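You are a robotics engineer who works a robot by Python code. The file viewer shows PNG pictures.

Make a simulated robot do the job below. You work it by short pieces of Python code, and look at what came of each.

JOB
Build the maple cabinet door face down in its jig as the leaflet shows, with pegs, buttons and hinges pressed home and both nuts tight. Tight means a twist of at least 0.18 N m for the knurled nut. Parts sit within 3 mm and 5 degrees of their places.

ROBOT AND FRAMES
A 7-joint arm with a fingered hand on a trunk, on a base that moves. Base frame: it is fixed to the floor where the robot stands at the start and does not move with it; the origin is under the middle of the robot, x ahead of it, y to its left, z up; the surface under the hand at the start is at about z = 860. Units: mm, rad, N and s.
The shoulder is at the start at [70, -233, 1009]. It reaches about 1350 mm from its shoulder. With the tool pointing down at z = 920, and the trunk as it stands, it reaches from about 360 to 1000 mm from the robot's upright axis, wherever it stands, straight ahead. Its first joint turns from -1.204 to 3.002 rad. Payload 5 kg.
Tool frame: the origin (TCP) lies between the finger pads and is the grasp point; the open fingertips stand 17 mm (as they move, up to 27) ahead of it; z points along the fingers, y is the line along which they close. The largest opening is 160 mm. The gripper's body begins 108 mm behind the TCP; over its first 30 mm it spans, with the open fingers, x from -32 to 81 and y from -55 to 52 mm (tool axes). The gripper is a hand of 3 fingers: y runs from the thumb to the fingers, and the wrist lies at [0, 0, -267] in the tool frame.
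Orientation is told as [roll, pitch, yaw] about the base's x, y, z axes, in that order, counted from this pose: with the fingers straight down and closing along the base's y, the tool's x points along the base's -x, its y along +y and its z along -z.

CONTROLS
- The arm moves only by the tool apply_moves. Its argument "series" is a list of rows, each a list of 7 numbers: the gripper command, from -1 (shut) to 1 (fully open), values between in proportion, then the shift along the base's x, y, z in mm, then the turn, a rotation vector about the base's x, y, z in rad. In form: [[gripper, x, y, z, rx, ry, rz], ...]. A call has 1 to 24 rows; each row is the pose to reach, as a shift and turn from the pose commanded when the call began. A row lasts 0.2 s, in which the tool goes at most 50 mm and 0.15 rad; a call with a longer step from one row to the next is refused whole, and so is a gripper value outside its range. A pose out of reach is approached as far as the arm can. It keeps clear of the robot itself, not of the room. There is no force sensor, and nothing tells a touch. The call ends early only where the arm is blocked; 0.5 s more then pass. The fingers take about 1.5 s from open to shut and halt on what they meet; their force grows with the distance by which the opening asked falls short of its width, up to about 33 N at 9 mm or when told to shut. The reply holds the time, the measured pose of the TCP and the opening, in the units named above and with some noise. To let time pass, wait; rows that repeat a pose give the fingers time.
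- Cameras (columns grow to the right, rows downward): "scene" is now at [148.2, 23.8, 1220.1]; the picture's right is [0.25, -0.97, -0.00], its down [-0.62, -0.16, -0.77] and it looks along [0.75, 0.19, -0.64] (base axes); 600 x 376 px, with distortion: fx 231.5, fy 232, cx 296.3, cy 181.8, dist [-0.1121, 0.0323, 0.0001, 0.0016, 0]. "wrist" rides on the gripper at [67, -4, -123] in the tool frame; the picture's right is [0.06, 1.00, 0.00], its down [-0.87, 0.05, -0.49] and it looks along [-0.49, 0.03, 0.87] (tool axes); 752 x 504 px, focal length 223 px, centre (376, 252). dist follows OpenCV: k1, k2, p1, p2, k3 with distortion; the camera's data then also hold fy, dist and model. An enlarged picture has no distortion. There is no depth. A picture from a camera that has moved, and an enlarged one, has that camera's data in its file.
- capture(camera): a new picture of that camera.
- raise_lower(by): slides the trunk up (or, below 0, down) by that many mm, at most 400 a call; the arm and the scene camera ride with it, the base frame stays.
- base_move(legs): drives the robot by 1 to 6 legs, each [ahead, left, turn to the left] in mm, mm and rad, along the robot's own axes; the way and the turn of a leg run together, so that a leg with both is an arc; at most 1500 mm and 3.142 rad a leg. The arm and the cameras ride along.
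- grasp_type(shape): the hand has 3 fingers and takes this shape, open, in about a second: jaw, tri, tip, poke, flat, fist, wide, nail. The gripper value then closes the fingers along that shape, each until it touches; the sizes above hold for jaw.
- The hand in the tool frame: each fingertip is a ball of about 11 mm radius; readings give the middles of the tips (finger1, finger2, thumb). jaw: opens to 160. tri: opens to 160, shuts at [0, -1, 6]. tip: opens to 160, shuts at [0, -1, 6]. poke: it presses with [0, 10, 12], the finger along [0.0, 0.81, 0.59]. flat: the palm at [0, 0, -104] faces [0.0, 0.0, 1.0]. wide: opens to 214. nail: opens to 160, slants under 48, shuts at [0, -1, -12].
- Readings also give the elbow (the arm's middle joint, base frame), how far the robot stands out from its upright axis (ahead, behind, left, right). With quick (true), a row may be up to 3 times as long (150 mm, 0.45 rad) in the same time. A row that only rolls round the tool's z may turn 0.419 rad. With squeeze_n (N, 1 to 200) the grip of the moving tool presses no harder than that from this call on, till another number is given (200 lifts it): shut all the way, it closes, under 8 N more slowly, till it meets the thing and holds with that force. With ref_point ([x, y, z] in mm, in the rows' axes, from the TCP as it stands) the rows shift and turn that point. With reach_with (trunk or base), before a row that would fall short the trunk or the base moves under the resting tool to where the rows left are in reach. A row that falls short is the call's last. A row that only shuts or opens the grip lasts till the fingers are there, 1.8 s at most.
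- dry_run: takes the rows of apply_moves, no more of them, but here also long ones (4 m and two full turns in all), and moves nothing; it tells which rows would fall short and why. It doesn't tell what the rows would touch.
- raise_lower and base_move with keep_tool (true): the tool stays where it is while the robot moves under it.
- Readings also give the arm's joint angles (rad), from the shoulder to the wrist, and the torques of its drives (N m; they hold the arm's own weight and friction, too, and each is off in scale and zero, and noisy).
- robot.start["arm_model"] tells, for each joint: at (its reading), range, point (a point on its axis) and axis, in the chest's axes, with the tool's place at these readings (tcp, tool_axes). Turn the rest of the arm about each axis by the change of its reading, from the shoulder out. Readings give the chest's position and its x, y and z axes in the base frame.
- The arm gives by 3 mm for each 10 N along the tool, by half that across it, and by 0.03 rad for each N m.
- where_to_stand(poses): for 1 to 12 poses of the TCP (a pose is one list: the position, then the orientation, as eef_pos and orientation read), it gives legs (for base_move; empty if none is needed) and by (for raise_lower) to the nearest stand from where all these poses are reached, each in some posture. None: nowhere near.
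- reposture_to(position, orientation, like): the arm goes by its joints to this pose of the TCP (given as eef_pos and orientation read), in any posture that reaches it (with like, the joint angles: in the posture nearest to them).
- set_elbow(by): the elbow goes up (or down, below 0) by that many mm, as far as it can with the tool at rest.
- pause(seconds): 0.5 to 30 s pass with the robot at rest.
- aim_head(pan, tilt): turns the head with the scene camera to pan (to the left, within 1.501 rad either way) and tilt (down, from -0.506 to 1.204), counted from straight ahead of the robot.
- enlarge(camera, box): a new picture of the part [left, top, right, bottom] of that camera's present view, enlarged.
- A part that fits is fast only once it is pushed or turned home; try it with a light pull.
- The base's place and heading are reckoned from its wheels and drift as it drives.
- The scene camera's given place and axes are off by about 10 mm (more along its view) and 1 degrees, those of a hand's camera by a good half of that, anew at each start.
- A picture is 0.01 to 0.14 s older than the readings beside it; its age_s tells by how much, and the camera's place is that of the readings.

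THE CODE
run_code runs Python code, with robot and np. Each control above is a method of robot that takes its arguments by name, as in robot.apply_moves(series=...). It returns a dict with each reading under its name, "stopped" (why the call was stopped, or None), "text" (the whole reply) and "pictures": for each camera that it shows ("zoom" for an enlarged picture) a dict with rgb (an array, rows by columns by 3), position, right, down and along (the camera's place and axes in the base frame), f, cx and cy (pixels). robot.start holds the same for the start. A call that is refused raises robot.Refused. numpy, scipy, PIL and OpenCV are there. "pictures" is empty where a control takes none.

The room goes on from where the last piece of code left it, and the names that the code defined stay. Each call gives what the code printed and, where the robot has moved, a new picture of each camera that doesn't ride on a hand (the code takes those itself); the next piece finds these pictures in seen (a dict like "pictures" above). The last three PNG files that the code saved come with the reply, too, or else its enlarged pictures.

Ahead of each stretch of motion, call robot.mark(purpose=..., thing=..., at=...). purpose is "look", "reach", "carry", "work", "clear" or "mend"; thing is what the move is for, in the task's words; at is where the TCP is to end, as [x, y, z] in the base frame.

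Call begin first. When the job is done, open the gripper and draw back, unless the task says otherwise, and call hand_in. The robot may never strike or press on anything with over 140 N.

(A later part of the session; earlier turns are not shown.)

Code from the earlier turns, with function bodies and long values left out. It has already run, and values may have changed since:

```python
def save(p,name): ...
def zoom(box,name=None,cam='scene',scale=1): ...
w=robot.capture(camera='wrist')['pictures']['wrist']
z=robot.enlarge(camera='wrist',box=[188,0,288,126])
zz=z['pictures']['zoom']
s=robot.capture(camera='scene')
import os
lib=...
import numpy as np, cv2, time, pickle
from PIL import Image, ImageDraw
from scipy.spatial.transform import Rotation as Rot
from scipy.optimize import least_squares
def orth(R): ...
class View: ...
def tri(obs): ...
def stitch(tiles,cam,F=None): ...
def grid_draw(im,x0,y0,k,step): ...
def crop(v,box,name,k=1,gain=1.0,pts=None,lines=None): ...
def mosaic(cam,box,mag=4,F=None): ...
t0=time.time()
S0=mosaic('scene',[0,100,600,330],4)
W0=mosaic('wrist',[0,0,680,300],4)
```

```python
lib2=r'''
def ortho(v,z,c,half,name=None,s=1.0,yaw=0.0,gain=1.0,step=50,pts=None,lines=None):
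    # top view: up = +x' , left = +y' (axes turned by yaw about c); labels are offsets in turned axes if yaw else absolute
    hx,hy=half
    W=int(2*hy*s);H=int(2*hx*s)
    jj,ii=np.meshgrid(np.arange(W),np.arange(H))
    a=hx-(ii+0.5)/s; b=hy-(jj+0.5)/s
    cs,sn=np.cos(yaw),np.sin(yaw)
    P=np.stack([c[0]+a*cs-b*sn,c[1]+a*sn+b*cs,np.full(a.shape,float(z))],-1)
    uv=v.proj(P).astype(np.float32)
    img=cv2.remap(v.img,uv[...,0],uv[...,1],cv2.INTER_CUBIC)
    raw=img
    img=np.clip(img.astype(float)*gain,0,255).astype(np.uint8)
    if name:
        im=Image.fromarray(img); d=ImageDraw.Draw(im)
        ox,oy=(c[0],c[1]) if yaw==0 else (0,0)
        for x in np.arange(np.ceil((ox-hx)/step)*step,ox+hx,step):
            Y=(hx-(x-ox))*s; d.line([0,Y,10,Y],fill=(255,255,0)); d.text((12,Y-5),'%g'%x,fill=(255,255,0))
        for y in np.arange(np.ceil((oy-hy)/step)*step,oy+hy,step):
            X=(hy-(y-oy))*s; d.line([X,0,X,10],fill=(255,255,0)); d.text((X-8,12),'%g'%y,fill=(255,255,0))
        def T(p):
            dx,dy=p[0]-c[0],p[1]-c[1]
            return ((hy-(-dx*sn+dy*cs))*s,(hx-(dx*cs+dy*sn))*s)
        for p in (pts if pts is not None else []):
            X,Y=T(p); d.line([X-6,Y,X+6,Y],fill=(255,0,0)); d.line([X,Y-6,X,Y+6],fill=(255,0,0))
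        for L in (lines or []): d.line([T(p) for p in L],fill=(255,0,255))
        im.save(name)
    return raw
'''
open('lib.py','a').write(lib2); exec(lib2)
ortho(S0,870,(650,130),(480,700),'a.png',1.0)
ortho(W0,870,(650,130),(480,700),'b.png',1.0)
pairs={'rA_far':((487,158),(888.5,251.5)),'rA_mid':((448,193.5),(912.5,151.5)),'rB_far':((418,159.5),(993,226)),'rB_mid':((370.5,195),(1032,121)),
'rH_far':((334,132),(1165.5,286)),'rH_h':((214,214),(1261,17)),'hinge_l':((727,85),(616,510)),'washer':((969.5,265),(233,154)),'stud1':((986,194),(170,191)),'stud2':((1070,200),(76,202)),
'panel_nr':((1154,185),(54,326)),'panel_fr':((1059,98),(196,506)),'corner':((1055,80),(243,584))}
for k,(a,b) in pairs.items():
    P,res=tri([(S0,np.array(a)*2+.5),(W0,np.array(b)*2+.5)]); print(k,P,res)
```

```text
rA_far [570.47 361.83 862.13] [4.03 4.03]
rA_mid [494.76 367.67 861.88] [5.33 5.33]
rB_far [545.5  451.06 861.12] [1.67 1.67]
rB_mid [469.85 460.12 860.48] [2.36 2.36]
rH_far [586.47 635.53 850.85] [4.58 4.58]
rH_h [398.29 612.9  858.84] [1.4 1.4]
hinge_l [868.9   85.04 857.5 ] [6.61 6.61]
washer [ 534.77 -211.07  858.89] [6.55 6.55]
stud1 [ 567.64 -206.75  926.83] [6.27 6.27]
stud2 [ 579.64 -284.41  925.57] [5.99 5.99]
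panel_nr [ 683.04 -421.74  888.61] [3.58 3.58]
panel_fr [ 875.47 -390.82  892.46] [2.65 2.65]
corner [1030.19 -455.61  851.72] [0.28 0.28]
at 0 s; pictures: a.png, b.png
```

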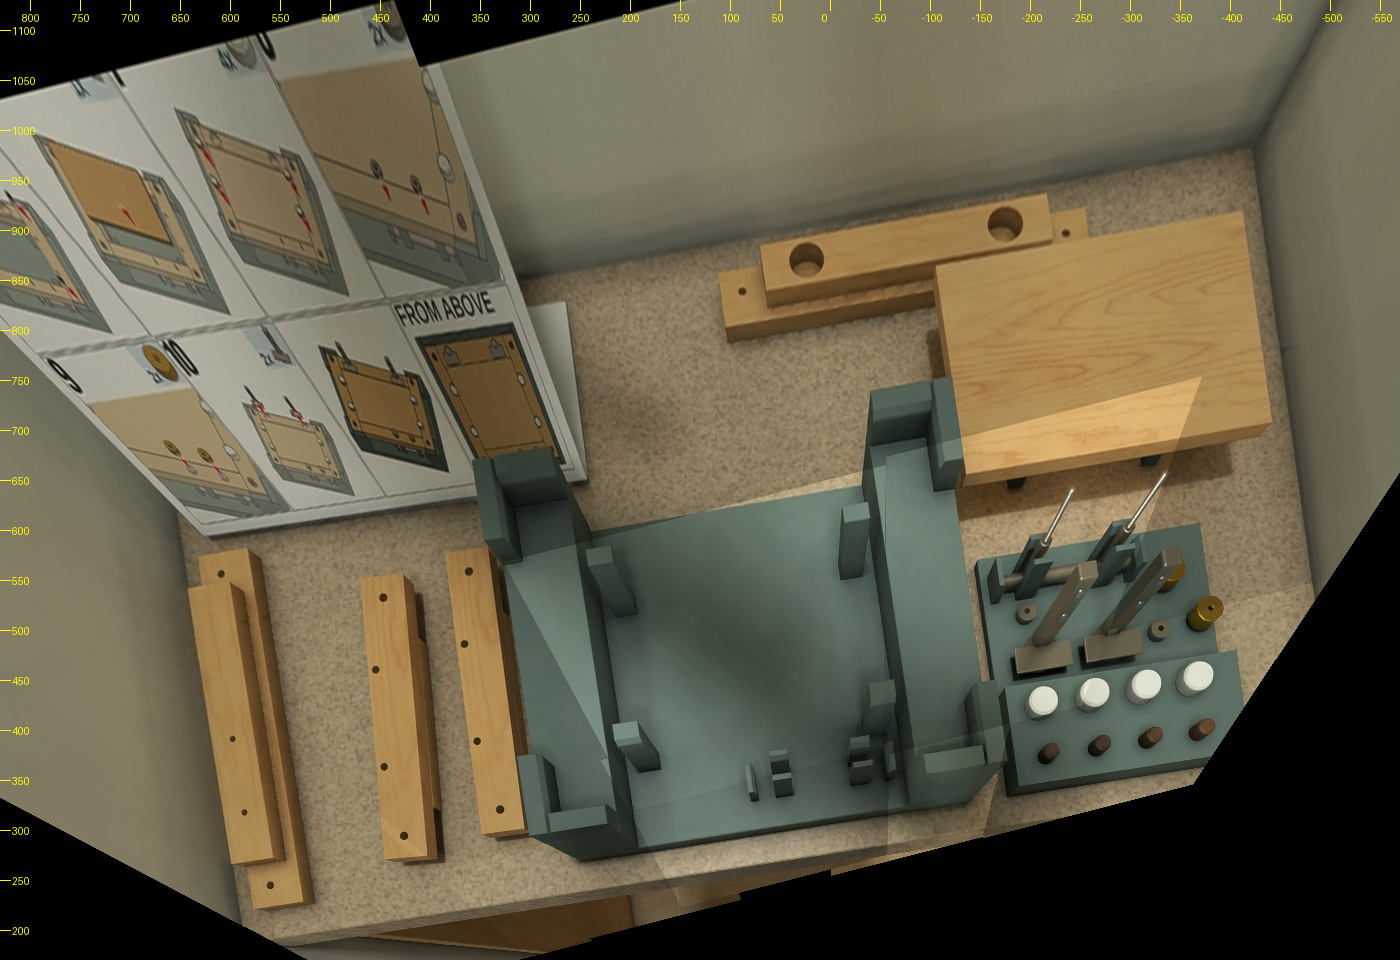

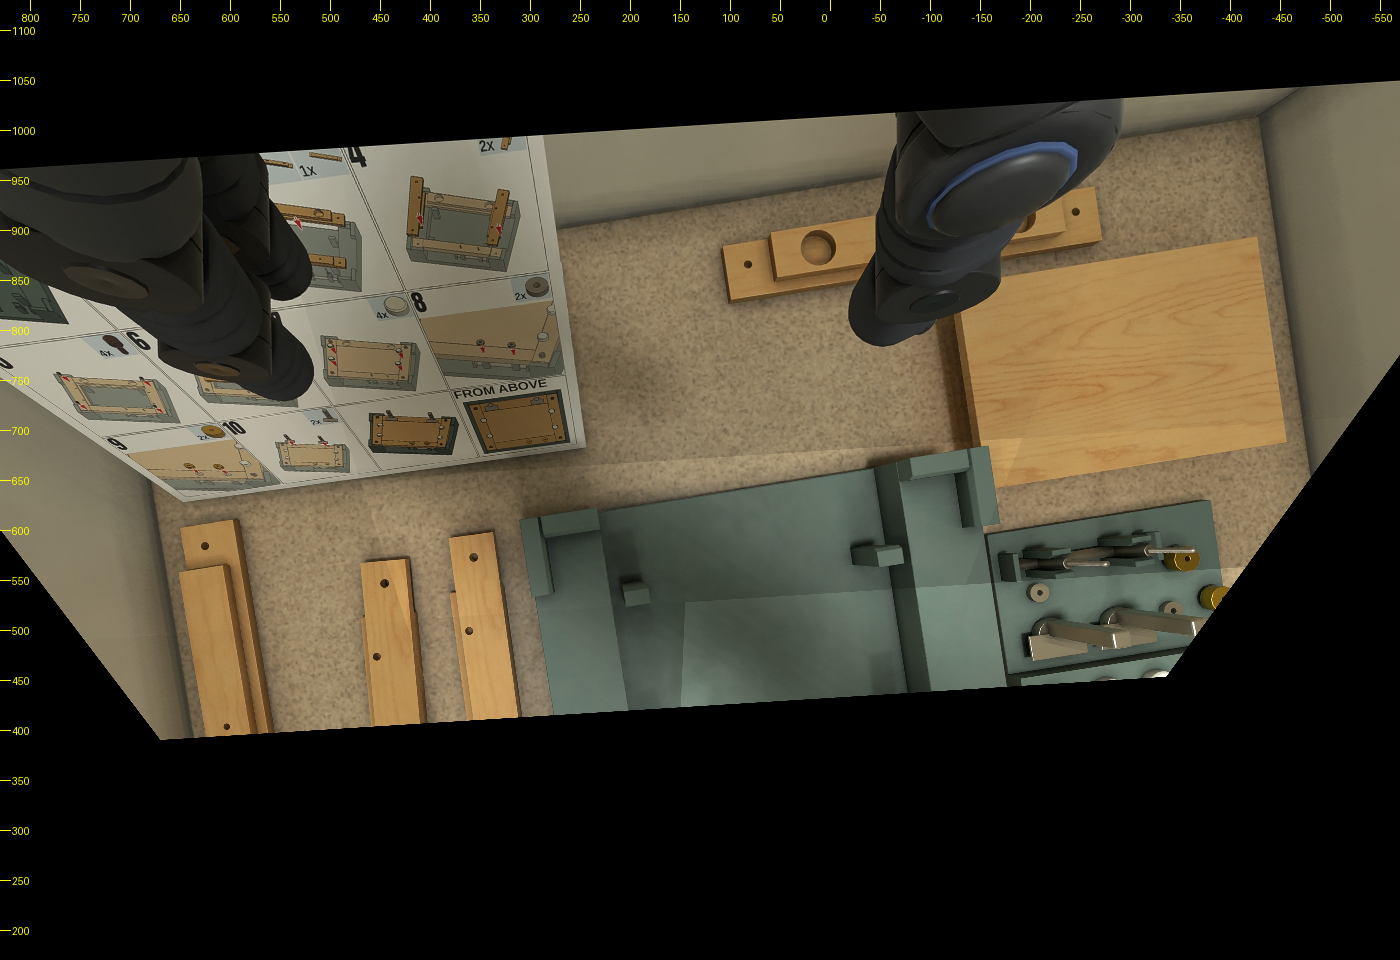

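```python
AM=robot.start['arm_model']
lib3=r'''
R_DOWN=np.array([[-1,0,0],[0,1,0],[0,0,-1.0]])
def rpy2R(o): return Rot.from_euler('xyz',o).as_matrix()@R_DOWN
def R2rpy(R): return Rot.from_matrix(R@R_DOWN.T).as_euler('xyz')
def Rz(a): return Rot.from_rotvec([0,0,a]).as_matrix()
def fk(q,full=False):
    R=np.eye(3);t=np.zeros(3); axs=[];pts=[]
    for i in range(7):
        a=np.array(AM['axis'][i]);a=a/np.linalg.norm(a);p=np.array(AM['point'][i])
        axs.append(R@a);pts.append(R@p+t)
        K=np.array([[0,-a[2],a[1]],[a[2],0,-a[0]],[-a[1],a[0],0]]);d=q[i]-AM['at'][i]
        Ri=np.eye(3)+np.sin(d)*K+(1-np.cos(d))*K@K
        t=t+R@(p-Ri@p); R=R@Ri
    P=R@np.array(AM['tcp'])+t; T=R@np.array(AM['tool_axes']).T
    return (P,T,np.array(axs),np.array(pts)) if full else (P,T)
def jac(q):
    P,T,axs,pts=fk(q,True)
    return np.vstack([np.cross(axs,P-pts).T,axs.T])
'''
open('lib.py','a').write(lib3); exec(lib3)
th=0.15
poses={'handle':[570,-245,875,0,0,th+1.571],'handleP':[350,10,875,0,0,th+1.571],'railH':[400,590,865,0,0,th],'railHP':[330,55,915,0,0,th+1.571],
'railG':[895,-80,865,0,0,th+1.571],'railGP':[590,90,915,0,0,th+1.571],'panel':[760,-280,895,0,0,th+1.571],'peg':[400,-370,880,0,0,th],'pegP':[310,220,930,0,0,th],'pegP2':[360,-100,930,0,0,th],'nut':[340,10,930,0,0,th],'nut2':[340,10,1100,0,0,th+2]}
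print(robot.where_to_stand(poses=list(poses.values()))['text'])
for k,p in poses.items():
    d=np.array(p[:3])-np.array(robot.start['eef_pos'])
    print(k,robot.dry_run(series=[[1,*d,0,0,p[5]]])['text'])
print(fk(robot.start['joint angles']))
```

```text
legs: [[-150.0, 75.0, 0.0], [0.0, 0.0, 0.262]]
by: 0.0
handle every row is in reach
fingertips at the last pose, as now bent (base frame): [[483.0, -275.0, 869.0], [478.0, -245.0, 869.0], [660.0, -233.0, 871.0]]
handleP would fall short: row 1 (row 1: joint 4 at its end (1 is at the shoulder); short by 17.0 mm and 0.052 rad; the last pose is in reach with the trunk moved by -50.0 mm; with reach_with the robot looks for a place from which the rows are in reach)
fingertips at the last pose, as now bent (base frame): [[263.0, -20.0, 869.0], [258.0, 10.0, 869.0], [440.0, 22.0, 871.0]]
railH would fall short: row 1 (row 1: the arm would meet the robot's body; short by 325.0 mm and 0.087 rad; no clear posture reaches the last pose from here; it does with the base 0.0 mm ahead and 200.0 to the left; it does with the tool turned by [0.524, 0.07, 0.0] rad about the base axes; with reach_with the robot looks for a place from which the rows are in reach)
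fingertips at the last pose, as now bent (base frame): [[371.0, 675.0, 859.0], [401.0, 680.0, 859.0], [413.0, 498.0, 861.0]]
railHP every row is in reach
fingertips at the last pose, as now bent (base frame): [[243.0, 25.0, 909.0], [238.0, 55.0, 909.0], [420.0, 67.0, 911.0]]
railG every row is in reach
fingertips at the last pose, as now bent (base frame): [[808.0, -110.0, 859.0], [803.0, -80.0, 859.0], [985.0, -68.0, 861.0]]
railGP every row is in reach
fingertips at the last pose, as now bent (base frame): [[503.0, 60.0, 909.0], [498.0, 90.0, 909.0], [680.0, 102.0, 911.0]]
panel every row is in reach
fingertips at the last pose, as now bent (base frame): [[673.0, -310.0, 889.0], [668.0, -280.0, 889.0], [850.0, -268.0, 891.0]]
peg would fall short: row 1 (row 1: joint 1, 4 at its end (1 is at the shoulder); short by 85.0 mm and 0.035 rad; the last pose is in reach with the trunk moved by -100.0 mm; with reach_with the robot looks for a place from which the rows are in reach)
fingertips at the last pose, as now bent (base frame): [[371.0, -285.0, 874.0], [401.0, -280.0, 874.0], [413.0, -462.0, 876.0]]
pegP every row is in reach
fingertips at the last pose, as now bent (base frame): [[281.0, 305.0, 924.0], [311.0, 310.0, 924.0], [323.0, 128.0, 926.0]]
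pegP2 would fall short: row 1 (row 1: joint 4 at its end (1 is at the shoulder); short by 43.0 mm and 0.017 rad; the last pose is in reach with the trunk moved by -100.0 mm; with reach_with the robot looks for a place from which the rows are in reach)
fingertips at the last pose, as now bent (base frame): [[331.0, -15.0, 924.0], [361.0, -10.0, 924.0], [373.0, -192.0, 926.0]]
nut every row is in reach
fingertips at the last pose, as now bent (base frame): [[311.0, 95.0, 924.0], [341.0, 100.0, 924.0], [353.0, -82.0, 926.0]]
nut2 every row is in reach
fingertips at the last pose, as now bent (base frame): [[272.0, -53.0, 1094.0], [256.0, -28.0, 1094.0], [416.0, 59.0, 1096.0]]
(array([638.78, 237.38, 215.1 ]), array([[-1.  , -0.  ,  0.01],
       [-0.  ,  1.  , -0.  ],
       [-0.01, -0.  , -1.  ]]))
at 0 s; pictures: scene
```

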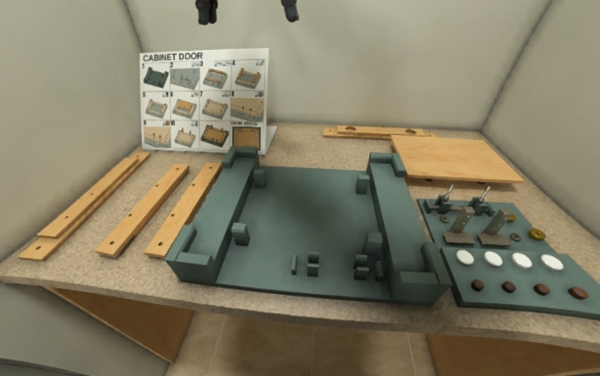

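```python
rng_=np.array(AM['range'])
def ik(P,T,q0,w=0.02):
    mid=rng_.mean(1);hw=(rng_[:,1]-rng_[:,0])/2
    def f(q):
        p,t=fk(q)
        return np.concatenate([(p-P)/50,Rot.from_matrix(t@T.T).as_rotvec()*5,w*((q-mid)/hw)**3])
    r=least_squares(f,np.clip(q0,rng_[:,0]+1e-3,rng_[:,1]-1e-3),bounds=(rng_[:,0],rng_[:,1]),max_nfev=60)
    p,t=fk(r.x)
    return r.x,np.linalg.norm(p-P),np.minimum(r.x-rng_[:,0],rng_[:,1]-r.x)
q0=np.array(robot.start['joint angles'])
def test(st,verbose=False):
    dx,dy,h,dz=st; out=[]
    for k,p in poses.items():
        P=Rz(-h)@(np.array(p[:3])-[dx,dy,0])-np.array([5,0,1007+dz]); T=rpy2R([0,0,p[5]-h])
        q,e,m=ik(P,T,q0)
        out.append(m.min() if e<2 else -e/100)
        if verbose:
            el=Rz(h)@(fk(q,True)[3][3]+[5,0,1007+dz])+[dx,dy,0]
            print(k,q,round(e,1),round(m.min(),2),el.round())
    return np.array(out)
for st in [(-150,75,0.262,0),(-150,120,0.15,0),(-150,120,0.15,150),(-200,120,0.15,150),(-180,120,0.3,150),(-180,120,0.3,300),(-180,120,0.3,-100)]:
    print(st,test(st))
    dx,dy,h,dz=st
    ps=[[*(Rz(-h)@(np.array(p[:3])-[dx,dy,dz])),0,0,p[5]-h] for p in poses.values()]
    print('   ',robot.where_to_stand(poses=ps)['text'].replace('\n',' '))
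test((-180,120,0.3,150),True)
```

```text
(-150, 75, 0.262, 0) [ 0.    0.02  0.13  0.06  0.09  0.26  0.05 -1.44  0.25  0.04  0.05  0.11]
    legs: [] by: 0.0
(-150, 120, 0.15, 0) [ 0.06  0.05  0.1   0.07  0.06  0.28  0.08 -1.12  0.24  0.09  0.08  0.12]
    legs: [] by: 0.0
(-150, 120, 0.15, 150) [ 0.11  0.    0.09  0.    0.23  0.32  0.17 -0.63  0.16  0.   -0.03  0.1 ]
    legs: [] by: -100.0
(-200, 120, 0.15, 150) [ 0.14  0.11  0.09  0.1   0.12  0.31  0.18 -0.31  0.24  0.11  0.09  0.2 ]
    legs: [] by: 0.0
(-180, 120, 0.3, 150) [ 0.   -0.02  0.25 -0.05  0.19  0.26  0.1  -1.43  0.13  0.   -0.06  0.08]
    legs: [] by: -100.0
(-180, 120, 0.3, 300) [ 0.12  0.06  0.24  0.02  0.25  0.3   0.19  0.24  0.15  0.02  0.   -0.05]
    legs: [] by: -300.0
(-180, 120, 0.3, -100) [-0.45  0.11  0.24  0.14 -0.03  0.19 -0.1  -2.22  0.29 -0.24  0.07 -0.38]
    legs: [] by: 0.0
handle [ 2.33  1.27 -2.34  1.96 -1.47  0.18 -0.81] 0.0 0.0 [ 263. -540. 1271.]
handleP [ 2.5   0.72 -2.57  2.51 -0.9   0.19  0.09] 2.1 0.0 [ 336. -335. 1488.]
railH [ 2.   -0.15 -1.99  1.52 -1.1   0.45  1.83] 0.0 0.25 [ 407.  180. 1373.]
railHP [ 2.59  0.56 -2.57  2.51 -0.76  0.3   0.21] 4.8 0.0 [ 307. -267. 1558.]
railG [ 1.92  0.58 -2.32  0.97 -1.27  0.55 -1.06] 0.0 0.19 [ 485. -214. 1299.]
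railGP [ 2.18  0.69 -2.21  1.92 -1.21  0.36 -0.27] 0.0 0.26 [ 422. -289. 1399.]
panel [ 2.16  1.01 -2.35  1.4  -1.37  0.34 -1.12] 0.0 0.1 [ 363. -437. 1317.]
peg [ 2.48  1.42 -2.57  2.1  -1.47  0.11  0.77] 142.9 0.0 [ 206. -582. 1221.]
pegP [ 2.22  0.45 -1.97  2.39 -1.09  0.33  2.05] 0.0 0.13 [ 425. -160. 1460.]
pegP2 [ 2.7   1.07 -2.57  2.51 -1.24  0.33  1.39] 1.7 0.0 [ 244. -499. 1404.]
nut [ 2.63  0.71 -2.57  2.51 -0.89  0.34  1.67] 6.0 0.0 [ 291. -344. 1527.]
nut2 [ 2.66  0.89 -2.08  2.43 -1.34  0.71 -0.4 ] 0.0 0.08 [ 261. -424. 1485.]
at 0 s; pictures: scene
```

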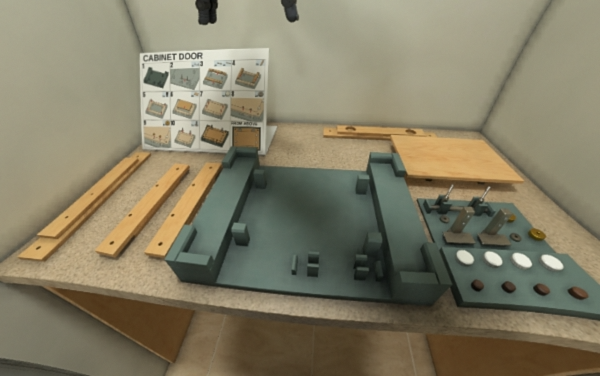

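```python
robot.mark(purpose='look',thing='side walls and parts tray',at=robot.start['eef_pos'])
r=robot.aim_head(pan=-0.8,tilt=0.6)
print(r['text'])
p=r['pictures']['scene']; Image.fromarray(p['rgb']).resize((1200,752),Image.LANCZOS).save('a.png')
S1=mosaic('scene',[20,60,330,300],4)
S1w=View(robot.enlarge(camera='scene',box=[0,0,600,376])['pictures']['zoom'],'scene')
Image.fromarray(S1.img).save('b.png')
```

```text
clock: 1.7
eef_pos: [647.0, 237.5, 1218.6]
orientation: [0.001, 0.002, 0.0]
width: 159.9
shape: jaw
fingertips: [[14.4, 89.9, 7.7], [-15.1, 90.3, 6.9], [0.1, -91.5, 5.2]]
joint angles: [2.695, -0.234, -2.155, 1.159, -1.463, 1.321, 1.096]
joint torques: [42.48, 23.29, 5.28, -17.36, 0.25, -0.09, 0.02]
elbow: [321.0, -73.6, 1484.3]
trunk travel left (down, up): [-399.0, 541.0]
robot x, y, heading: [0.6, 3.3, 0.001]
stands out: [706.0, 280.0, 344.0, 317.0]
chest position: [5.0, -0.9, 1007.4]
chest axes: [[1.0, 0.0, -0.0034], [0.0, 1.0, 0.0003], [0.0034, -0.0003, 1.0]]
head pan, tilt: [-0.799, 0.602]
Traceback (most recent call last):
  File "code11", line 5, in <module>
    p=r['pictures']['scene']; Image.fromarray(p['rgb']).resize((1200,752),Image.LANCZOS).save('a.png')
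      ~~~~~~~~~~~~~^^^^^^^^^
KeyError: 'scene'
at 2 s; pictures: scene
```

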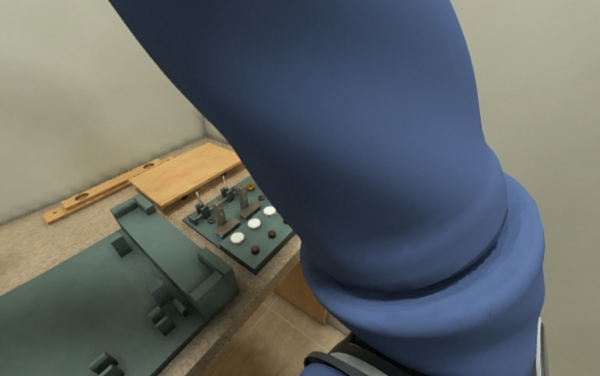

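```python
S1=mosaic('scene',[20,120,320,376],4)
S1w=View(robot.enlarge(camera='scene',box=[0,0,600,376])['pictures']['zoom'],'scene')
Image.fromarray(S1.img).save('b.png')
r=robot.aim_head(pan=1.1,tilt=0.6)
S2w=View(robot.enlarge(camera='scene',box=[0,0,600,376])['pictures']['zoom'],'scene')
Image.fromarray(S2w.img).resize((1200,754)).save('a.png')
print(S1.pos,S2w.pos,S2w.f)
```

```text
[ 124.4  -72.6 1228.7] [ 100.    89.5 1228.9] 209.8
at 4 s; pictures: scene, b.png, a.png
```

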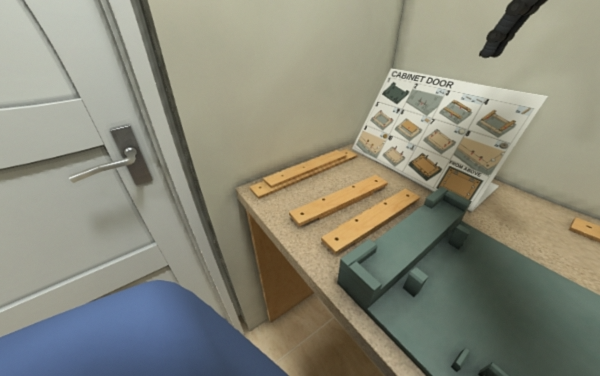

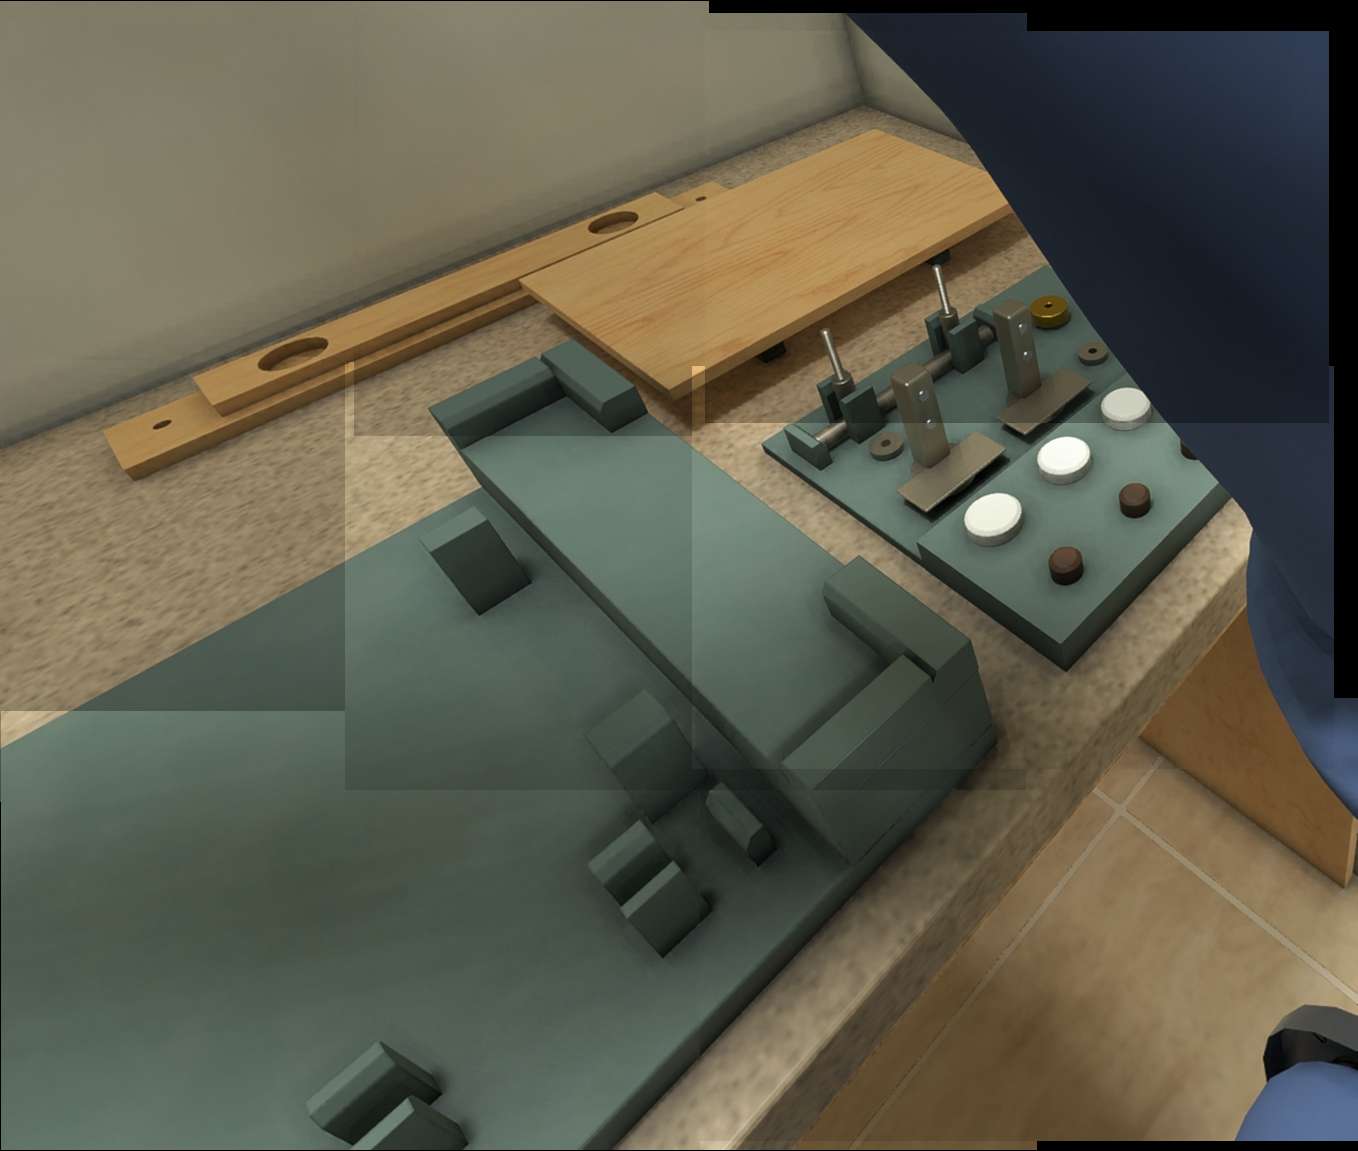

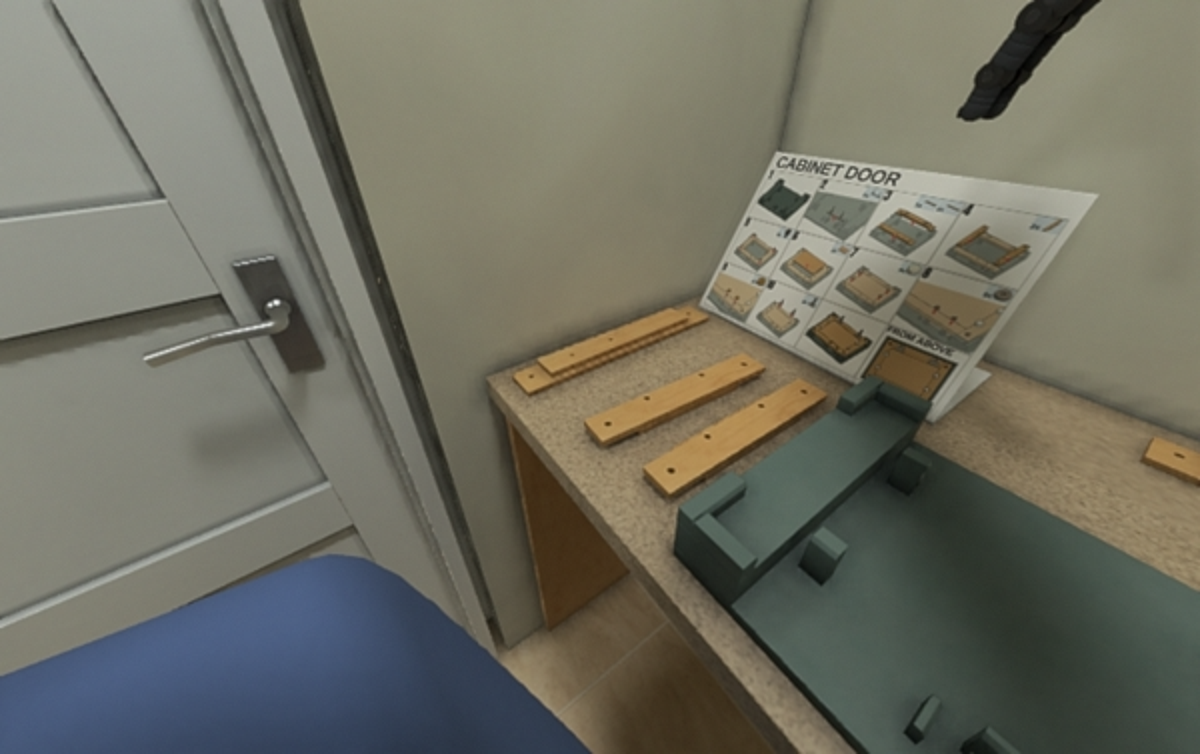

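```python
S2=mosaic('scene',[220,100,600,376],4)
th=0.15
def B2W(u,v,z=None):
    p=np.array([u*np.cos(th)-v*np.sin(th),u*np.sin(th)+v*np.cos(th)])
    return p if z is None else np.append(p,z)
def W2B(P):
    P=np.asarray(P,float); o=P.copy(); o[...,0]=P[...,0]*np.cos(th)+P[...,1]*np.sin(th); o[...,1]=-P[...,0]*np.sin(th)+P[...,1]*np.cos(th); return o
for (u,v) in [(146/2,358/2),(278/2,315/2),(487/2,377/2)]:
    print([W2B(S2w.hit(u,v,z)).round() for z in (850,950,1000,1050)])
def ik2(P,T,q0,cost):
    def f(q):
        p,t,a,pts=fk(q,True)
        return np.concatenate([(p-P)/20,Rot.from_matrix(t@T.T).as_rotvec()*20,cost(pts[3])])
    lo,hi=rng_[:,0]+0.06,rng_[:,1]-0.06
    r=least_squares(f,np.clip(q0,lo+1e-3,hi-1e-3),bounds=(lo,hi),max_nfev=80)
    p,t,a,pts=fk(r.x,True)
    return r.x,np.linalg.norm(p-P),pts[3]
def test2(u,v,h,dz):
    o=B2W(u,v,0); res=[]
    for k,p in poses.items():
        P=Rz(-h)@(np.array(p[:3])-o)-np.array([5,0,1007+dz]); T=rpy2R([0,0,p[5]-h])
        qi=np.array([2.3,0.5,-2.2,1.8,-1.0,0.4,np.clip(1.6-(p[5]-h)*1.0,-2.5,2.5)])
        q,e,el=ik2(P,T,qi,lambda e:[(e[1]-400)/3000])
        el=W2B(Rz(h)@(el+[5,0,1007+dz])+o)
        res.append('%s:%d%s'%(k,el[1],'' if e<2 else '(!%d)'%e))
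    ps=[[*(Rz(-h)@(np.array(p[:3])-o-[0,0,dz])),0,0,p[5]-h] for p in poses.values()]
    print((u,v,h,dz),' '.join(res),'|',robot.where_to_stand(poses=ps)['text'].replace('\n',' '))
for st in [(-150,120,0.15,0),(-220,120,0.15,0),(-220,120,0.15,100),(-220,120,0.15,200),(-220,120,0.0,100),(-220,140,0.15,300),(-260,140,0.15,150)]:
    test2(*st)
```

```text
[array([-157.,  974.,  850.]), array([-86., 736., 950.]), array([ -51.,  617., 1000.]), array([ -15.,  499., 1050.])]
[array([  30., 1024.,  850.]), array([ 52., 773., 950.]), array([  63.,  648., 1000.]), array([  74.,  523., 1050.])]
[array([276., 595., 850.]), array([233., 458., 950.]), array([ 211.,  389., 1000.]), array([ 190.,  320., 1050.])]
(-150, 120, 0.15, 0) handle:-534 handleP:-343 railH:108 railHP:-280 railG:-227 railGP:-247 panel:-441 peg:-613(!119) pegP:-263 pegP2:-473 nut:-342 nut2:-399 | legs: [] by: 0.0
(-220, 120, 0.15, 0) handle:-494 handleP:-336 railH:109(!6) railHP:-279 railG:-174(!22) railGP:-224 panel:-382 peg:-608(!77) pegP:-81 pegP2:-450 nut:-333 nut2:-347 | legs: [[75.0, 0.0, 0.0]] by: 0.0
(-220, 120, 0.15, 100) handle:-510 handleP:-337 railH:109(!3) railHP:-275 railG:-162(!12) railGP:-234 panel:-406 peg:-632(!40) pegP:-60 pegP2:-465 nut:-336 nut2:-326 | legs: [[75.0, 0.0, 0.0]] by: 0.0
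(-220, 120, 0.15, 200) handle:-516 handleP:-335 railH:109(!2) railHP:-271 railG:-159(!7) railGP:-238 panel:-417 peg:-649 pegP:-44 pegP2:-472 nut:-335 nut2:-334 | legs: [[75.0, 0.0, 0.0]] by: 0.0
(-220, 120, 0.0, 100) handle:-469 handleP:-281 railH:25(!48) railHP:-216 railG:-165(!29) railGP:-195 panel:-371 peg:-611 pegP:-1 pegP2:-409 nut:-277 nut2:-264 | legs: [[75.0, 75.0, 0.0]] by: 0.0
(-220, 140, 0.15, 300) handle:-504 handleP:-340 railH:128 railHP:-277 railG:-147(!9) railGP:-235 panel:-403 peg:-632 pegP:-45 pegP2:-474 nut:-340 nut2:-342 | legs: [[75.0, 0.0, 0.0]] by: 0.0
(-260, 140, 0.15, 150) handle:-480 handleP:-336 railH:129 railHP:-279 railG:-149(!30) railGP:-219 panel:-360 peg:-616 pegP:-70 pegP2:-455 nut:-336 nut2:-324 | legs: [[75.0, 0.0, 0.0]] by: 0.0
at 4 s; pictures: scene, 092_zoom.png, 093_zoom.png, 094_zoom.png
```

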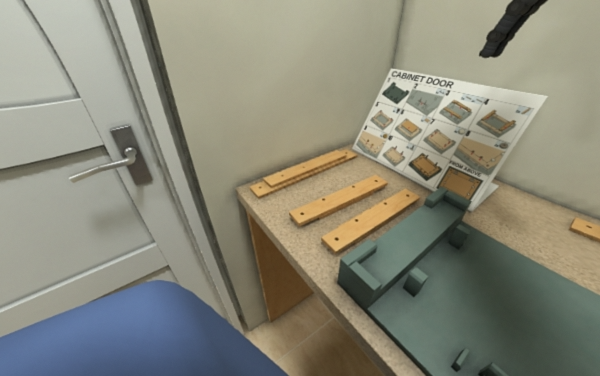

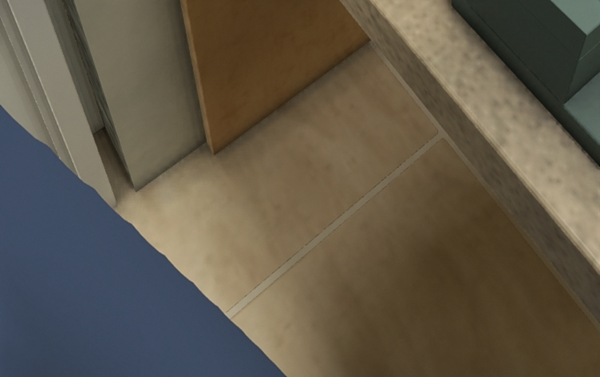

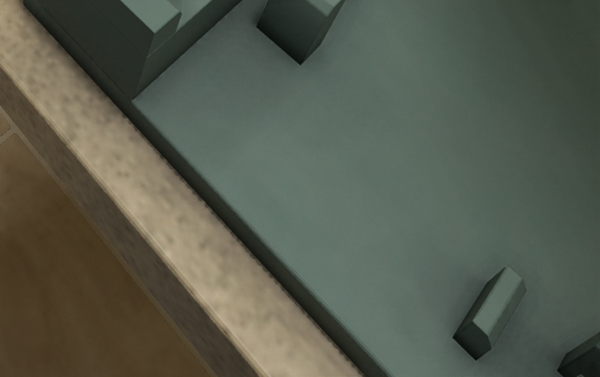

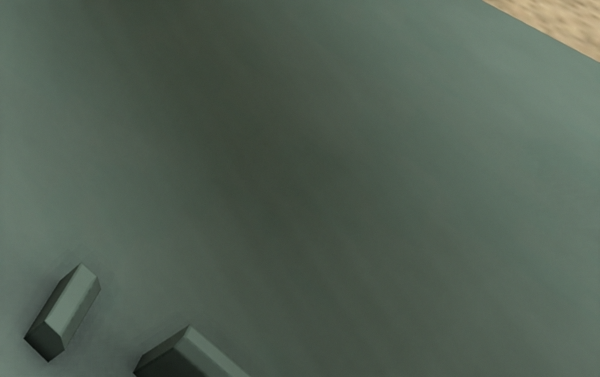

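```python
def fast_ik(P,T,q,iters=60,margin=0.03):
    lo,hi=rng_[:,0]+margin,rng_[:,1]-margin
    q=np.clip(q,lo,hi)
    for i in range(iters):
        p,t,axs,pts=fk(q,True)
        e=np.concatenate([(P-p)/300,Rot.from_matrix(T@t.T).as_rotvec()])
        if np.linalg.norm(e)<1e-3: return q,True,pts
        J=np.vstack([np.cross(axs,p-pts).T/300,axs.T])
        free=np.ones(7,bool)
        for _ in range(3):
            Jf=J*free; dq=Jf.T@np.linalg.solve(Jf@Jf.T+1e-3*np.eye(6),e)
            bad=((q<=lo+1e-9)&(dq<0))|((q>=hi-1e-9)&(dq>0))
            if not bad.any(): break
            free&=~bad
        n=np.abs(dq).max()
        if n>0.4: dq*=0.4/n
        q=np.clip(q+dq,lo,hi)
    return q,False,pts
rs=np.random.RandomState(0)
def sols(P,yaw,st,n=60):
    u,v,h,dz=st; o=B2W(u,v,0)
    Pc=Rz(-h)@(np.array(P)-o)-np.array([5,0,1007+dz]); T=rpy2R([0,0,yaw-h]); out=[]
    for i in range(n):
        q,ok,pts=fast_ik(Pc,T,rs.uniform(rng_[:,0],rng_[:,1]))
        if ok: out.append(np.concatenate([q,W2B(Rz(h)@(pts[3]+[5,0,1007+dz])+o),W2B(Rz(h)@(pts[4]+[5,0,1007+dz])+o)]))
    return np.array(out)
for dz in (0,250,500):
    s=sols(poses['peg'][:3],th,(-150,120,0.15,dz),80)
    print(dz); 
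    if len(s): print(s[np.argsort(s[:,8])][::max(1,len(s)//14)].round(1))
```

```text
0
[[   0.     2.     0.2    2.2   -1.4    0.5    0.7  -49.7 -613.6 1263.4  312.5 -392.1 1230.2]
 [   0.     2.     0.2    2.2   -1.4    0.5    0.7  -49.8 -613.4 1263.8  312.5 -392.1 1230.3]
 [   0.     2.1    0.1    2.2   -1.4    0.5    0.7  -52.6 -606.6 1276.9  312.  -391.6 1229.9]
 [   0.1    2.1    0.1    2.2   -1.3    0.5    0.7  -57.7 -590.5 1305.   310.8 -390.7 1229.1]
 [   0.1    2.2    0.     2.2   -1.3    0.5    0.7  -59.8 -580.2 1321.1  310.1 -390.3 1228.6]
 [   0.     2.4   -0.1    2.2   -1.     0.6    0.7  -60.4 -509.6 1406.7  305.8 -388.5 1226.2]
 [   0.     2.5   -0.2    2.2   -0.8    0.6    0.8  -50.  -457.  1452.4  303.3 -388.1 1224.8]
 [   0.     2.5   -0.3    2.2   -0.7    0.6    0.8  -45.5 -440.9 1464.1  302.6 -388.1 1224.5]
 [   0.     2.5   -0.3    2.2   -0.7    0.6    0.8  -45.5 -440.8 1464.1  302.6 -388.1 1224.5]
 [   0.     2.5   -0.3    2.2   -0.7    0.6    0.8  -45.5 -440.8 1464.1  302.6 -388.1 1224.5]
 [   2.6   -0.1    2.1    2.2    0.7    0.6    1.1  230.6  -61.4 1475.4  293.4 -399.5 1224.2]
 [   2.4   -0.2    1.9    2.2    1.     0.6    1.1  301.3  -20.2 1412.7  294.7 -403.  1226. ]
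 [   2.    -0.3    1.5    2.2    1.4    0.5    1.2  409.6    1.6 1263.5  300.2 -408.6 1230.3]
 [   2.    -0.3    1.5    2.2    1.4    0.5    1.2  409.     1.7 1264.7  300.2 -408.6 1230.2]
 [   2.1   -0.3    1.5    2.2    1.4    0.5    1.2  405.6    2.2 1270.9  299.9 -408.4 1230.1]
 [   2.1   -0.3    1.5    2.2    1.4    0.5    1.2  404.9    2.2 1272.2  299.8 -408.3 1230. ]
 [   2.1   -0.3    1.6    2.2    1.4    0.5    1.2  397.5    2.9 1284.9  299.2 -407.9 1229.8]]
250
[[  -0.7    1.7    0.5    2.2   -1.4   -0.     0.7   -4.  -669.1 1301.8  340.1 -425.7 1240.9]
 [  -0.5    1.7    0.3    2.2   -1.4    0.     0.7    0.2 -665.1 1333.   339.2 -424.4 1240.8]
 [  -0.5    1.7    0.3    2.2   -1.3    0.     0.7    0.7 -664.6 1336.5  339.1 -424.3 1240.8]
 [  -0.4    1.8    0.2    2.2   -1.3    0.     0.7    7.2 -657.6 1370.9  338.  -423.1 1240.8]
 [  -0.4    1.8    0.1    2.2   -1.2    0.     0.7    9.8 -654.6 1382.5  337.6 -422.7 1240.8]
 [  -0.4    1.9    0.1    2.2   -1.2    0.1    0.7   14.7 -648.9 1402.   337.  -422.  1240.7]
 [  -0.3    2.    -0.     2.2   -1.     0.1    0.7   30.7 -629.8 1452.   335.4 -420.4 1240.6]
 [  -0.4    2.4   -0.3    2.2   -0.5    0.1    0.8  126.3 -508.1 1602.4  330.3 -416.5 1239.9]
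 [  -0.5    2.5   -0.4    2.2   -0.3    0.2    0.9  164.8 -457.6 1630.4  329.2 -416.3 1239.8]
 [  -0.5    2.5   -0.4    2.3   -0.3    0.2    0.9  173.2 -446.4 1634.9  329.1 -416.3 1239.7]
 [  -0.5    2.5   -0.4    2.3   -0.3    0.2    0.9  175.  -444.1 1635.8  329.  -416.2 1239.7]
 [   2.4    0.3    2.5    2.3    0.2    0.2    1.   300.5 -276.  1640.6  327.8 -417.3 1239.8]
 [   2.4    0.2    2.5    2.3    0.3    0.2    1.   308.4 -265.5 1637.1  327.9 -417.5 1239.7]
 [   2.4    0.2    2.5    2.2    0.3    0.2    1.   320.7 -248.7 1630.6  328.2 -417.7 1239.8]
 [   1.7   -0.2    1.8    2.2    1.3    0.     1.1  471.5  -34.8 1348.5  338.1 -424.7 1240.8]
 [   1.7   -0.2    1.7    2.2    1.4    0.     1.2  475.8  -26.7 1303.6  340.  -425.5 1241. ]
 [   1.7   -0.2    1.7    2.2    1.4   -0.     1.2  476.1  -26.2 1299.4  340.3 -425.7 1240.9]
 [   1.6   -0.2    1.7    2.2    1.4   -0.     1.2  476.1  -26.2 1298.8  340.4 -425.7 1240.9]]
500
[[   1.1    1.4   -1.6    2.    -1.1   -0.3    0.5   42.8 -658.2 1438.8  354.2 -449.6 1236.7]
 [   1.3    1.4   -2.     2.    -1.    -0.3    0.5   58.1 -657.  1461.6  353.6 -447.8 1237.3]
 [   1.5    1.4   -2.2    2.    -1.    -0.3    0.6   72.  -654.6 1480.3  353.2 -446.1 1237.7]
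 [   0.4    1.3   -0.8    2.    -1.3   -0.4    0.5    3.  -652.4 1369.7  355.7 -455.7 1234.7]
 [   1.8    1.3   -2.5    2.    -0.9   -0.2    0.6   99.9 -646.7 1514.7  352.3 -443.3 1238.4]
 [   1.8    1.3   -2.5    2.    -0.9   -0.2    0.6  103.5 -645.4 1518.7  352.3 -443.  1238.6]
 [  -1.1    2.1    0.1    2.    -0.5   -0.1    0.7  213.1 -582.  1615.9  349.4 -435.7 1239.8]
 [  -1.1    2.5   -0.2    2.    -0.1   -0.1    0.9  327.5 -470.1 1664.   348.1 -432.  1240.3]
 [  -1.1    2.5   -0.2    2.    -0.1   -0.1    0.9  327.6 -470.  1664.1  348.1 -432.  1240.4]
 [   1.8    0.2    2.5    2.     0.6   -0.2    1.1  463.3 -233.9 1600.6  353.7 -431.7 1239.7]
 [   1.8    0.2    2.5    2.     0.6   -0.2    1.2  464.  -231.7 1599.3  353.8 -431.7 1239.8]
 [   1.8    0.2    2.5    2.     0.6   -0.2    1.2  467.4 -221.  1592.   354.4 -431.7 1239.6]
 [   1.5   -0.1    2.1    2.     1.1   -0.3    1.3  478.6  -73.7 1437.7  367.3 -432.2 1236.6]
 [   1.3   -0.2    1.9    2.     1.3   -0.4    1.4  450.2  -25.1 1335.7  376.7 -431.9 1233.2]
 [   1.2   -0.2    1.8    2.     1.4   -0.4    1.4  439.   -17.1 1308.4  379.4 -431.9 1232.1]]
at 4 s; pictures: none, as the robot has not moved
```

```python
def ik_opt(P,T,q,g,margin=0.08,iters=50):
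    # maximise g . elbow in the null space
    lo,hi=rng_[:,0]+margin,rng_[:,1]-margin; lo=lo.copy();hi=hi.copy(); lo[6]=-9;hi[6]=9
    q=np.clip(q,lo,hi)
    for i in range(iters):
        p,t,axs,pts=fk(q,True)
        e=np.concatenate([(P-p)/300,Rot.from_matrix(T@t.T).as_rotvec()])
        J=np.vstack([np.cross(axs,p-pts).T/300,axs.T])
        gr=np.zeros(7); gr[:3]=np.cross(axs[:3],pts[3]-pts[:3])@g/1500*(i<iters-8)
        free=np.ones(7,bool)
        for _ in range(3):
            Jf=J*free; Ji=Jf.T@np.linalg.inv(Jf@Jf.T+1e-4*np.eye(6)); dq=Ji@e+(gr*free-Ji@(Jf@gr))
            bad=((q<=lo+1e-9)&(dq<0))|((q>=hi-1e-9)&(dq>0))
            if not bad.any(): break
            free&=~bad
        n=np.abs(dq).max()
        if n>0.3: dq*=0.3/n
        q=np.clip(q+dq,lo,hi)
    p,t,axs,pts=fk(q,True)
    return q,np.linalg.norm(p-P)+300*np.linalg.norm(Rot.from_matrix(T@t.T).as_rotvec()),pts
TG={'peg':(340,-425,885),'pegUp':(340,-425,980),'nut':(480,-445,870),'hand':(527,-327,870),'nr':(335,-160,935),'nl':(335,160,935),'fl':(595,160,935),'panel':(710,-390,890),'railL':(484,524,865),'railF':(873,-213,865)}
def test3(u,v,h,dz,fam,keys=None):
    o=B2W(u,v,0); res={}
    g=Rz(th-h)@np.array([0,1.,0])
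    for k,p in TG.items():
        if keys and k not in keys: continue
        P=Rz(-h)@(B2W(*p)-o)-np.array([5,0,1007+dz]); T=rpy2R([0,0,0])
        qi=np.array([2.3,0.5,-2.2,1.8,-1.0,0.4,1.]) if fam==1 else np.array([-0.2,2.4,-0.1,1.9,-0.6,0.3,1.])
        q,e,pts=ik_opt(P,T,qi,g,iters=35)
        el=W2B(Rz(h)@(pts[3]+[5,0,1007+dz])+o)
        res[k]=(int(el[1]),int(e))
    return res
t0=time.time()
for fam in (1,3):
  for dh in ((-0.8,-0.5,-0.25) if fam==1 else (0,0.3,0.6,0.9)):
    for u in (-150,-280):
      for dz in (0,200):
        r=test3(u,150,th+dh,dz,fam)
        print(fam,dh,u,dz,' '.join('%s:%d%s'%(k,a,'' if e<3 else '(!%d)'%e) for k,(a,e) in r.items()))
print(time.time()-t0)
```

```text
1 -0.8 -150 0 peg:-375 pegUp:-337 nut:-353 hand:-272 nr:-117 nl:-32 fl:-244(!119) panel:-261(!48) railL:-81(!451) railF:-258(!219)
1 -0.8 -150 200 peg:-451 pegUp:-416 nut:-409 hand:-329 nr:-187 nl:-236(!34) fl:-286(!127) panel:-290(!35) railL:-204(!484) railF:-288(!224)
1 -0.8 -280 0 peg:-340 pegUp:-309 nut:-305 hand:-262 nr:-123 nl:-129(!92) fl:-264(!216) panel:-272(!158) railL:-150(!599) railF:-261(!344)
1 -0.8 -280 200 peg:-400 pegUp:-373 nut:-348 hand:-282 nr:-182 nl:-280(!60) fl:-289(!215) panel:-295(!151) railL:-248(!455) railF:-299(!351)
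1 -0.5 -150 0 peg:-487 pegUp:-451 nut:-445 hand:-366 nr:-266 nl:-53 fl:-71 panel:-291 railL:-78(!367) railF:-154(!74)
1 -0.5 -150 200 peg:-545 pegUp:-521 nut:-492 hand:-413 nr:-328 nl:-48 fl:-123 panel:-337 railL:-146(!247) railF:-165(!57)
1 -0.5 -280 0 peg:-436 pegUp:-404 nut:-384 hand:-311 nr:-243 nl:-2 fl:-120(!64) panel:-199(!163) railL:-148(!284) railF:-158(!185)
1 -0.5 -280 200 peg:-486 pegUp:-465 nut:-424 hand:-349 nr:-295 nl:-84 fl:-146(!49) panel:-220(!125) railL:-145(!285) railF:-166(!176)
1 -0.25 -150 0 peg:-572 pegUp:-545(!30) nut:-521 hand:-448 nr:-384 nl:-84 fl:-35 panel:-362 railL:-6(!99) railF:-150(!74)
1 -0.25 -150 200 peg:-610 pegUp:-596 nut:-555 hand:-482 nr:-427 nl:39 fl:-44 panel:-398 railL:-15(!106) railF:-148(!8)
1 -0.25 -280 0 peg:-515 pegUp:-486 nut:-451 hand:-378 nr:-343 nl:-20 fl:-22 panel:-231(!121) railL:-8(!135) railF:-150(!261)
1 -0.25 -280 200 peg:-552 pegUp:-539 nut:-483 hand:-409 nr:-383 nl:-14 fl:-38 panel:-255(!14) railL:-15(!135) railF:-128(!230)
3 0 -150 0 peg:-433 pegUp:-430 nut:-428 hand:-419 nr:-413 nl:-395(!111) fl:-395(!172) panel:-409 railL:-396(!498) railF:-398(!127)
3 0 -150 200 peg:-436 pegUp:-435 nut:-430 hand:-422 nr:-552(!23) nl:-397(!136) fl:-398(!187) panel:-413 railL:-397(!544) railF:-406(!155)
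3 0 -280 0 peg:-427 pegUp:-424 nut:-421 hand:-411 nr:-409 nl:-395(!128) fl:-395(!240) panel:-401(!65) railL:-395(!552) railF:-400(!236)
3 0 -280 200 peg:-430 pegUp:-429 nut:-423 hand:-414 nr:-412 nl:-397(!147) fl:-399(!250) panel:-409(!78) railL:-398(!566) railF:-407(!275)
3 0.3 -150 0 peg:-449 pegUp:-453 nut:-397 hand:-375 nr:-509(!33) nl:-274 fl:-249(!11) panel:-328 railL:-228(!325) railF:-260
3 0.3 -150 200 peg:-385 pegUp:-427 nut:-345 hand:-332 nr:-351(!86) nl:-229(!40) fl:-232 panel:-303 railL:-230(!358) railF:-253
3 0.3 -280 0 peg:-402 pegUp:-410 nut:-357 hand:-338 nr:-374 nl:-264 fl:-241(!51) panel:-287 railL:-228(!338) railF:-235(!79)
3 0.3 -280 200 peg:-353 pegUp:-381 nut:-319 hand:-307 nr:-336 nl:-238 fl:-231(!41) panel:-277 railL:-230(!369) railF:-248(!94)
3 0.6 -150 0 peg:-488(!70) pegUp:-468(!126) nut:-433 hand:-385 nr:-443(!63) nl:-250(!61) fl:-191 panel:-267 railL:-26(!118) railF:-168
3 0.6 -150 200 peg:-481 pegUp:-519(!13) nut:-199 hand:-238 nr:-531(!115) nl:-192(!113) fl:-134 panel:-160 railL:-28(!156) railF:-113
3 0.6 -280 0 peg:-443 pegUp:-445(!10) nut:-325 hand:-296 nr:-391 nl:-226 fl:-147 panel:-186 railL:-26(!115) railF:-111
3 0.6 -280 200 peg:-258 pegUp:-398 nut:-154 hand:-184 nr:-301 nl:-146 fl:-109 panel:-102 railL:-29(!151) railF:-97
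3 0.9 -150 0 peg:-370(!252) pegUp:-197(!258) nut:-408(!116) hand:-423(!54) nr:-411(!164) nl:-243(!120) fl:-173 panel:-252 railL:105 railF:-48
3 0.9 -150 200 peg:-131 pegUp:-432(!200) nut:-137 hand:61 nr:-474(!114) nl:-195(!176) fl:-65 panel:-3 railL:167 railF:91
3 0.9 -280 0 peg:-399(!135) pegUp:-319(!185) nut:-404 hand:-331 nr:-410(!58) nl:-238 fl:-107 panel:-116 railL:107 railF:-73
3 0.9 -280 200 peg:-482(!55) pegUp:-450(!86) nut:-56 hand:68 nr:-403 nl:-252(!45) fl:-19 panel:-83 railL:159 railF:-53
9.19533634185791
at 4 s; pictures: none, as the robot has not moved
```

```python
lib4=r'''
from scipy.sparse import lil_matrix
def prep(img):
    g=cv2.cvtColor(img,cv2.COLOR_RGB2GRAY).astype(np.float32)
    g=np.log(g+10); return cv2.GaussianBlur(g,(0,0),1.0)-cv2.GaussianBlur(g,(0,0),5)
def ortho_raw(v,z,box,s):
    x0,x1,y0,y1=box
    X,Y=np.meshgrid(np.arange(x0,x1,1/s),np.arange(y0,y1,1/s),indexing='ij')
    P=np.stack([X,Y,np.full(X.shape,float(z))],-1)
    c=(P-v.pos)@v.R.T
    uv=v.proj(P).astype(np.float32); uv[c[...,2]<20]=-100
    src=v.img
    img=cv2.remap(src,uv[...,0],uv[...,1],cv2.INTER_LINEAR)
    return img
def tablemask(img):
    hsv=cv2.cvtColor(cv2.GaussianBlur(img,(0,0),2),cv2.COLOR_RGB2HSV)
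    return ((hsv[...,0]>8)&(hsv[...,0]<26)&(hsv[...,1]>45)&(hsv[...,1]<118)&(hsv[...,2]>50)).astype(np.float32)
def match_plane(a,b,z,box=(150,1050,-560,700),s=1.0,rad=25,half=16,step=22,thr=0.6,mask=True):
    A=ortho_raw(a,z,box,s);B=ortho_raw(b,z,box,s)
    mA=tablemask(A) if mask else (A.sum(2)>0).astype(np.float32); gA=prep(A);gB=prep(B); out=[]
    H,W=gA.shape; m=half+rad
    for i in range(m,H-m,step):
        for j in range(m,W-m,step):
            if mA[i-half-3:i+half+4,j-half-3:j+half+4].mean()<0.97 or B[i,j].sum()==0: continue
            t=gA[i-half:i+half+1,j-half:j+half+1]
            if t.std()<0.008: continue
            r=cv2.matchTemplate(gB[i-m:i+m+1,j-m:j+m+1],t,cv2.TM_CCOEFF_NORMED)
            k=np.unravel_index(r.argmax(),r.shape)
            if r[k]<thr or min(k)==0 or max(k)==2*rad: continue
            r2=r.copy(); r2[max(0,k[0]-4):k[0]+5,max(0,k[1]-4):k[1]+5]=-1
            if r2.max()>r[k]-0.12: continue
            sub=lambda l,c,h:0.5*(l-h)/(l-2*c+h)
            di=k[0]-rad+sub(r[k[0]-1,k[1]],r[k],r[k[0]+1,k[1]]); dj=k[1]-rad+sub(r[k[0],k[1]-1],r[k],r[k[0],k[1]+1])
            Pa=np.array([box[0]+i/s,box[2]+j/s,z]);Pb=Pa+[di/s,dj/s,0]
            out.append(np.concatenate([a.proj(Pa),b.proj(Pb)]))
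    return np.array(out).reshape(-1,4)
def hits(v,uv,z):
    d=np.c_[(uv[:,0]-v.cx)/v.f,(uv[:,1]-v.cy)/v.f,np.ones(len(uv))]@v.R
    return v.pos+d*((z-v.pos[2])/d[:,2])[:,None]
def apply_cal(v,cal,extra=None):
    m=cal[v.cam]
    pos=v.pos0+v.R0.T@m[:3]; R=Rot.from_rotvec(m[3:]).as_matrix()@v.R0
    if extra is not None:
        pos=pos+extra[:3]; R=R@Rot.from_rotvec(extra[3:]).as_matrix().T
    st=cal['stand'].get(getattr(v,'stand',0))
    if st is not None:
        Q=Rz(st[2]); c=np.array([450,50,0.]); pos=Q@(pos-c)+c+[st[0],st[1],0]; R=R@Q.T
    v.pos=pos;v.R=R; return v
'''
open('lib.py','a').write(lib4); exec(lib4)
VIEWS={'S0':S0,'S1':S1,'S2':S2,'W0':W0}
for v in VIEWS.values(): v.stand=0
M={}
t0=time.time()
for a,b in [('S0','W0'),('S0','S1'),('S0','S2'),('S2','W0'),('S1','W0')]:
    M[a,b]=match_plane(VIEWS[a],VIEWS[b],848,rad=34,thr=0.5)
    m=M[a,b]
    if len(m):
        d=hits(VIEWS[b],m[:,2:],848)-hits(VIEWS[a],m[:,:2],848)
        print(a,b,len(m),np.median(d,0),d.std(0))
print(time.time()-t0)
```

```text
S0 W0 148 [ 10.97 -10.6    0.  ] [2.8  4.76 0.  ]
S0 S1 60 [-10.77 -12.94   0.  ] [6.16 6.34 0.  ]
S0 S2 150 [4.55 3.02 0.  ] [6.3  6.07 0.  ]
S2 W0 124 [  6.14 -11.85   0.  ] [2.71 0.69 0.  ]
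S1 W0 40 [19.94  0.74  0.  ] [3.5  6.29 0.  ]
2.884155511856079
at 4 s; pictures: none, as the robot has not moved
```

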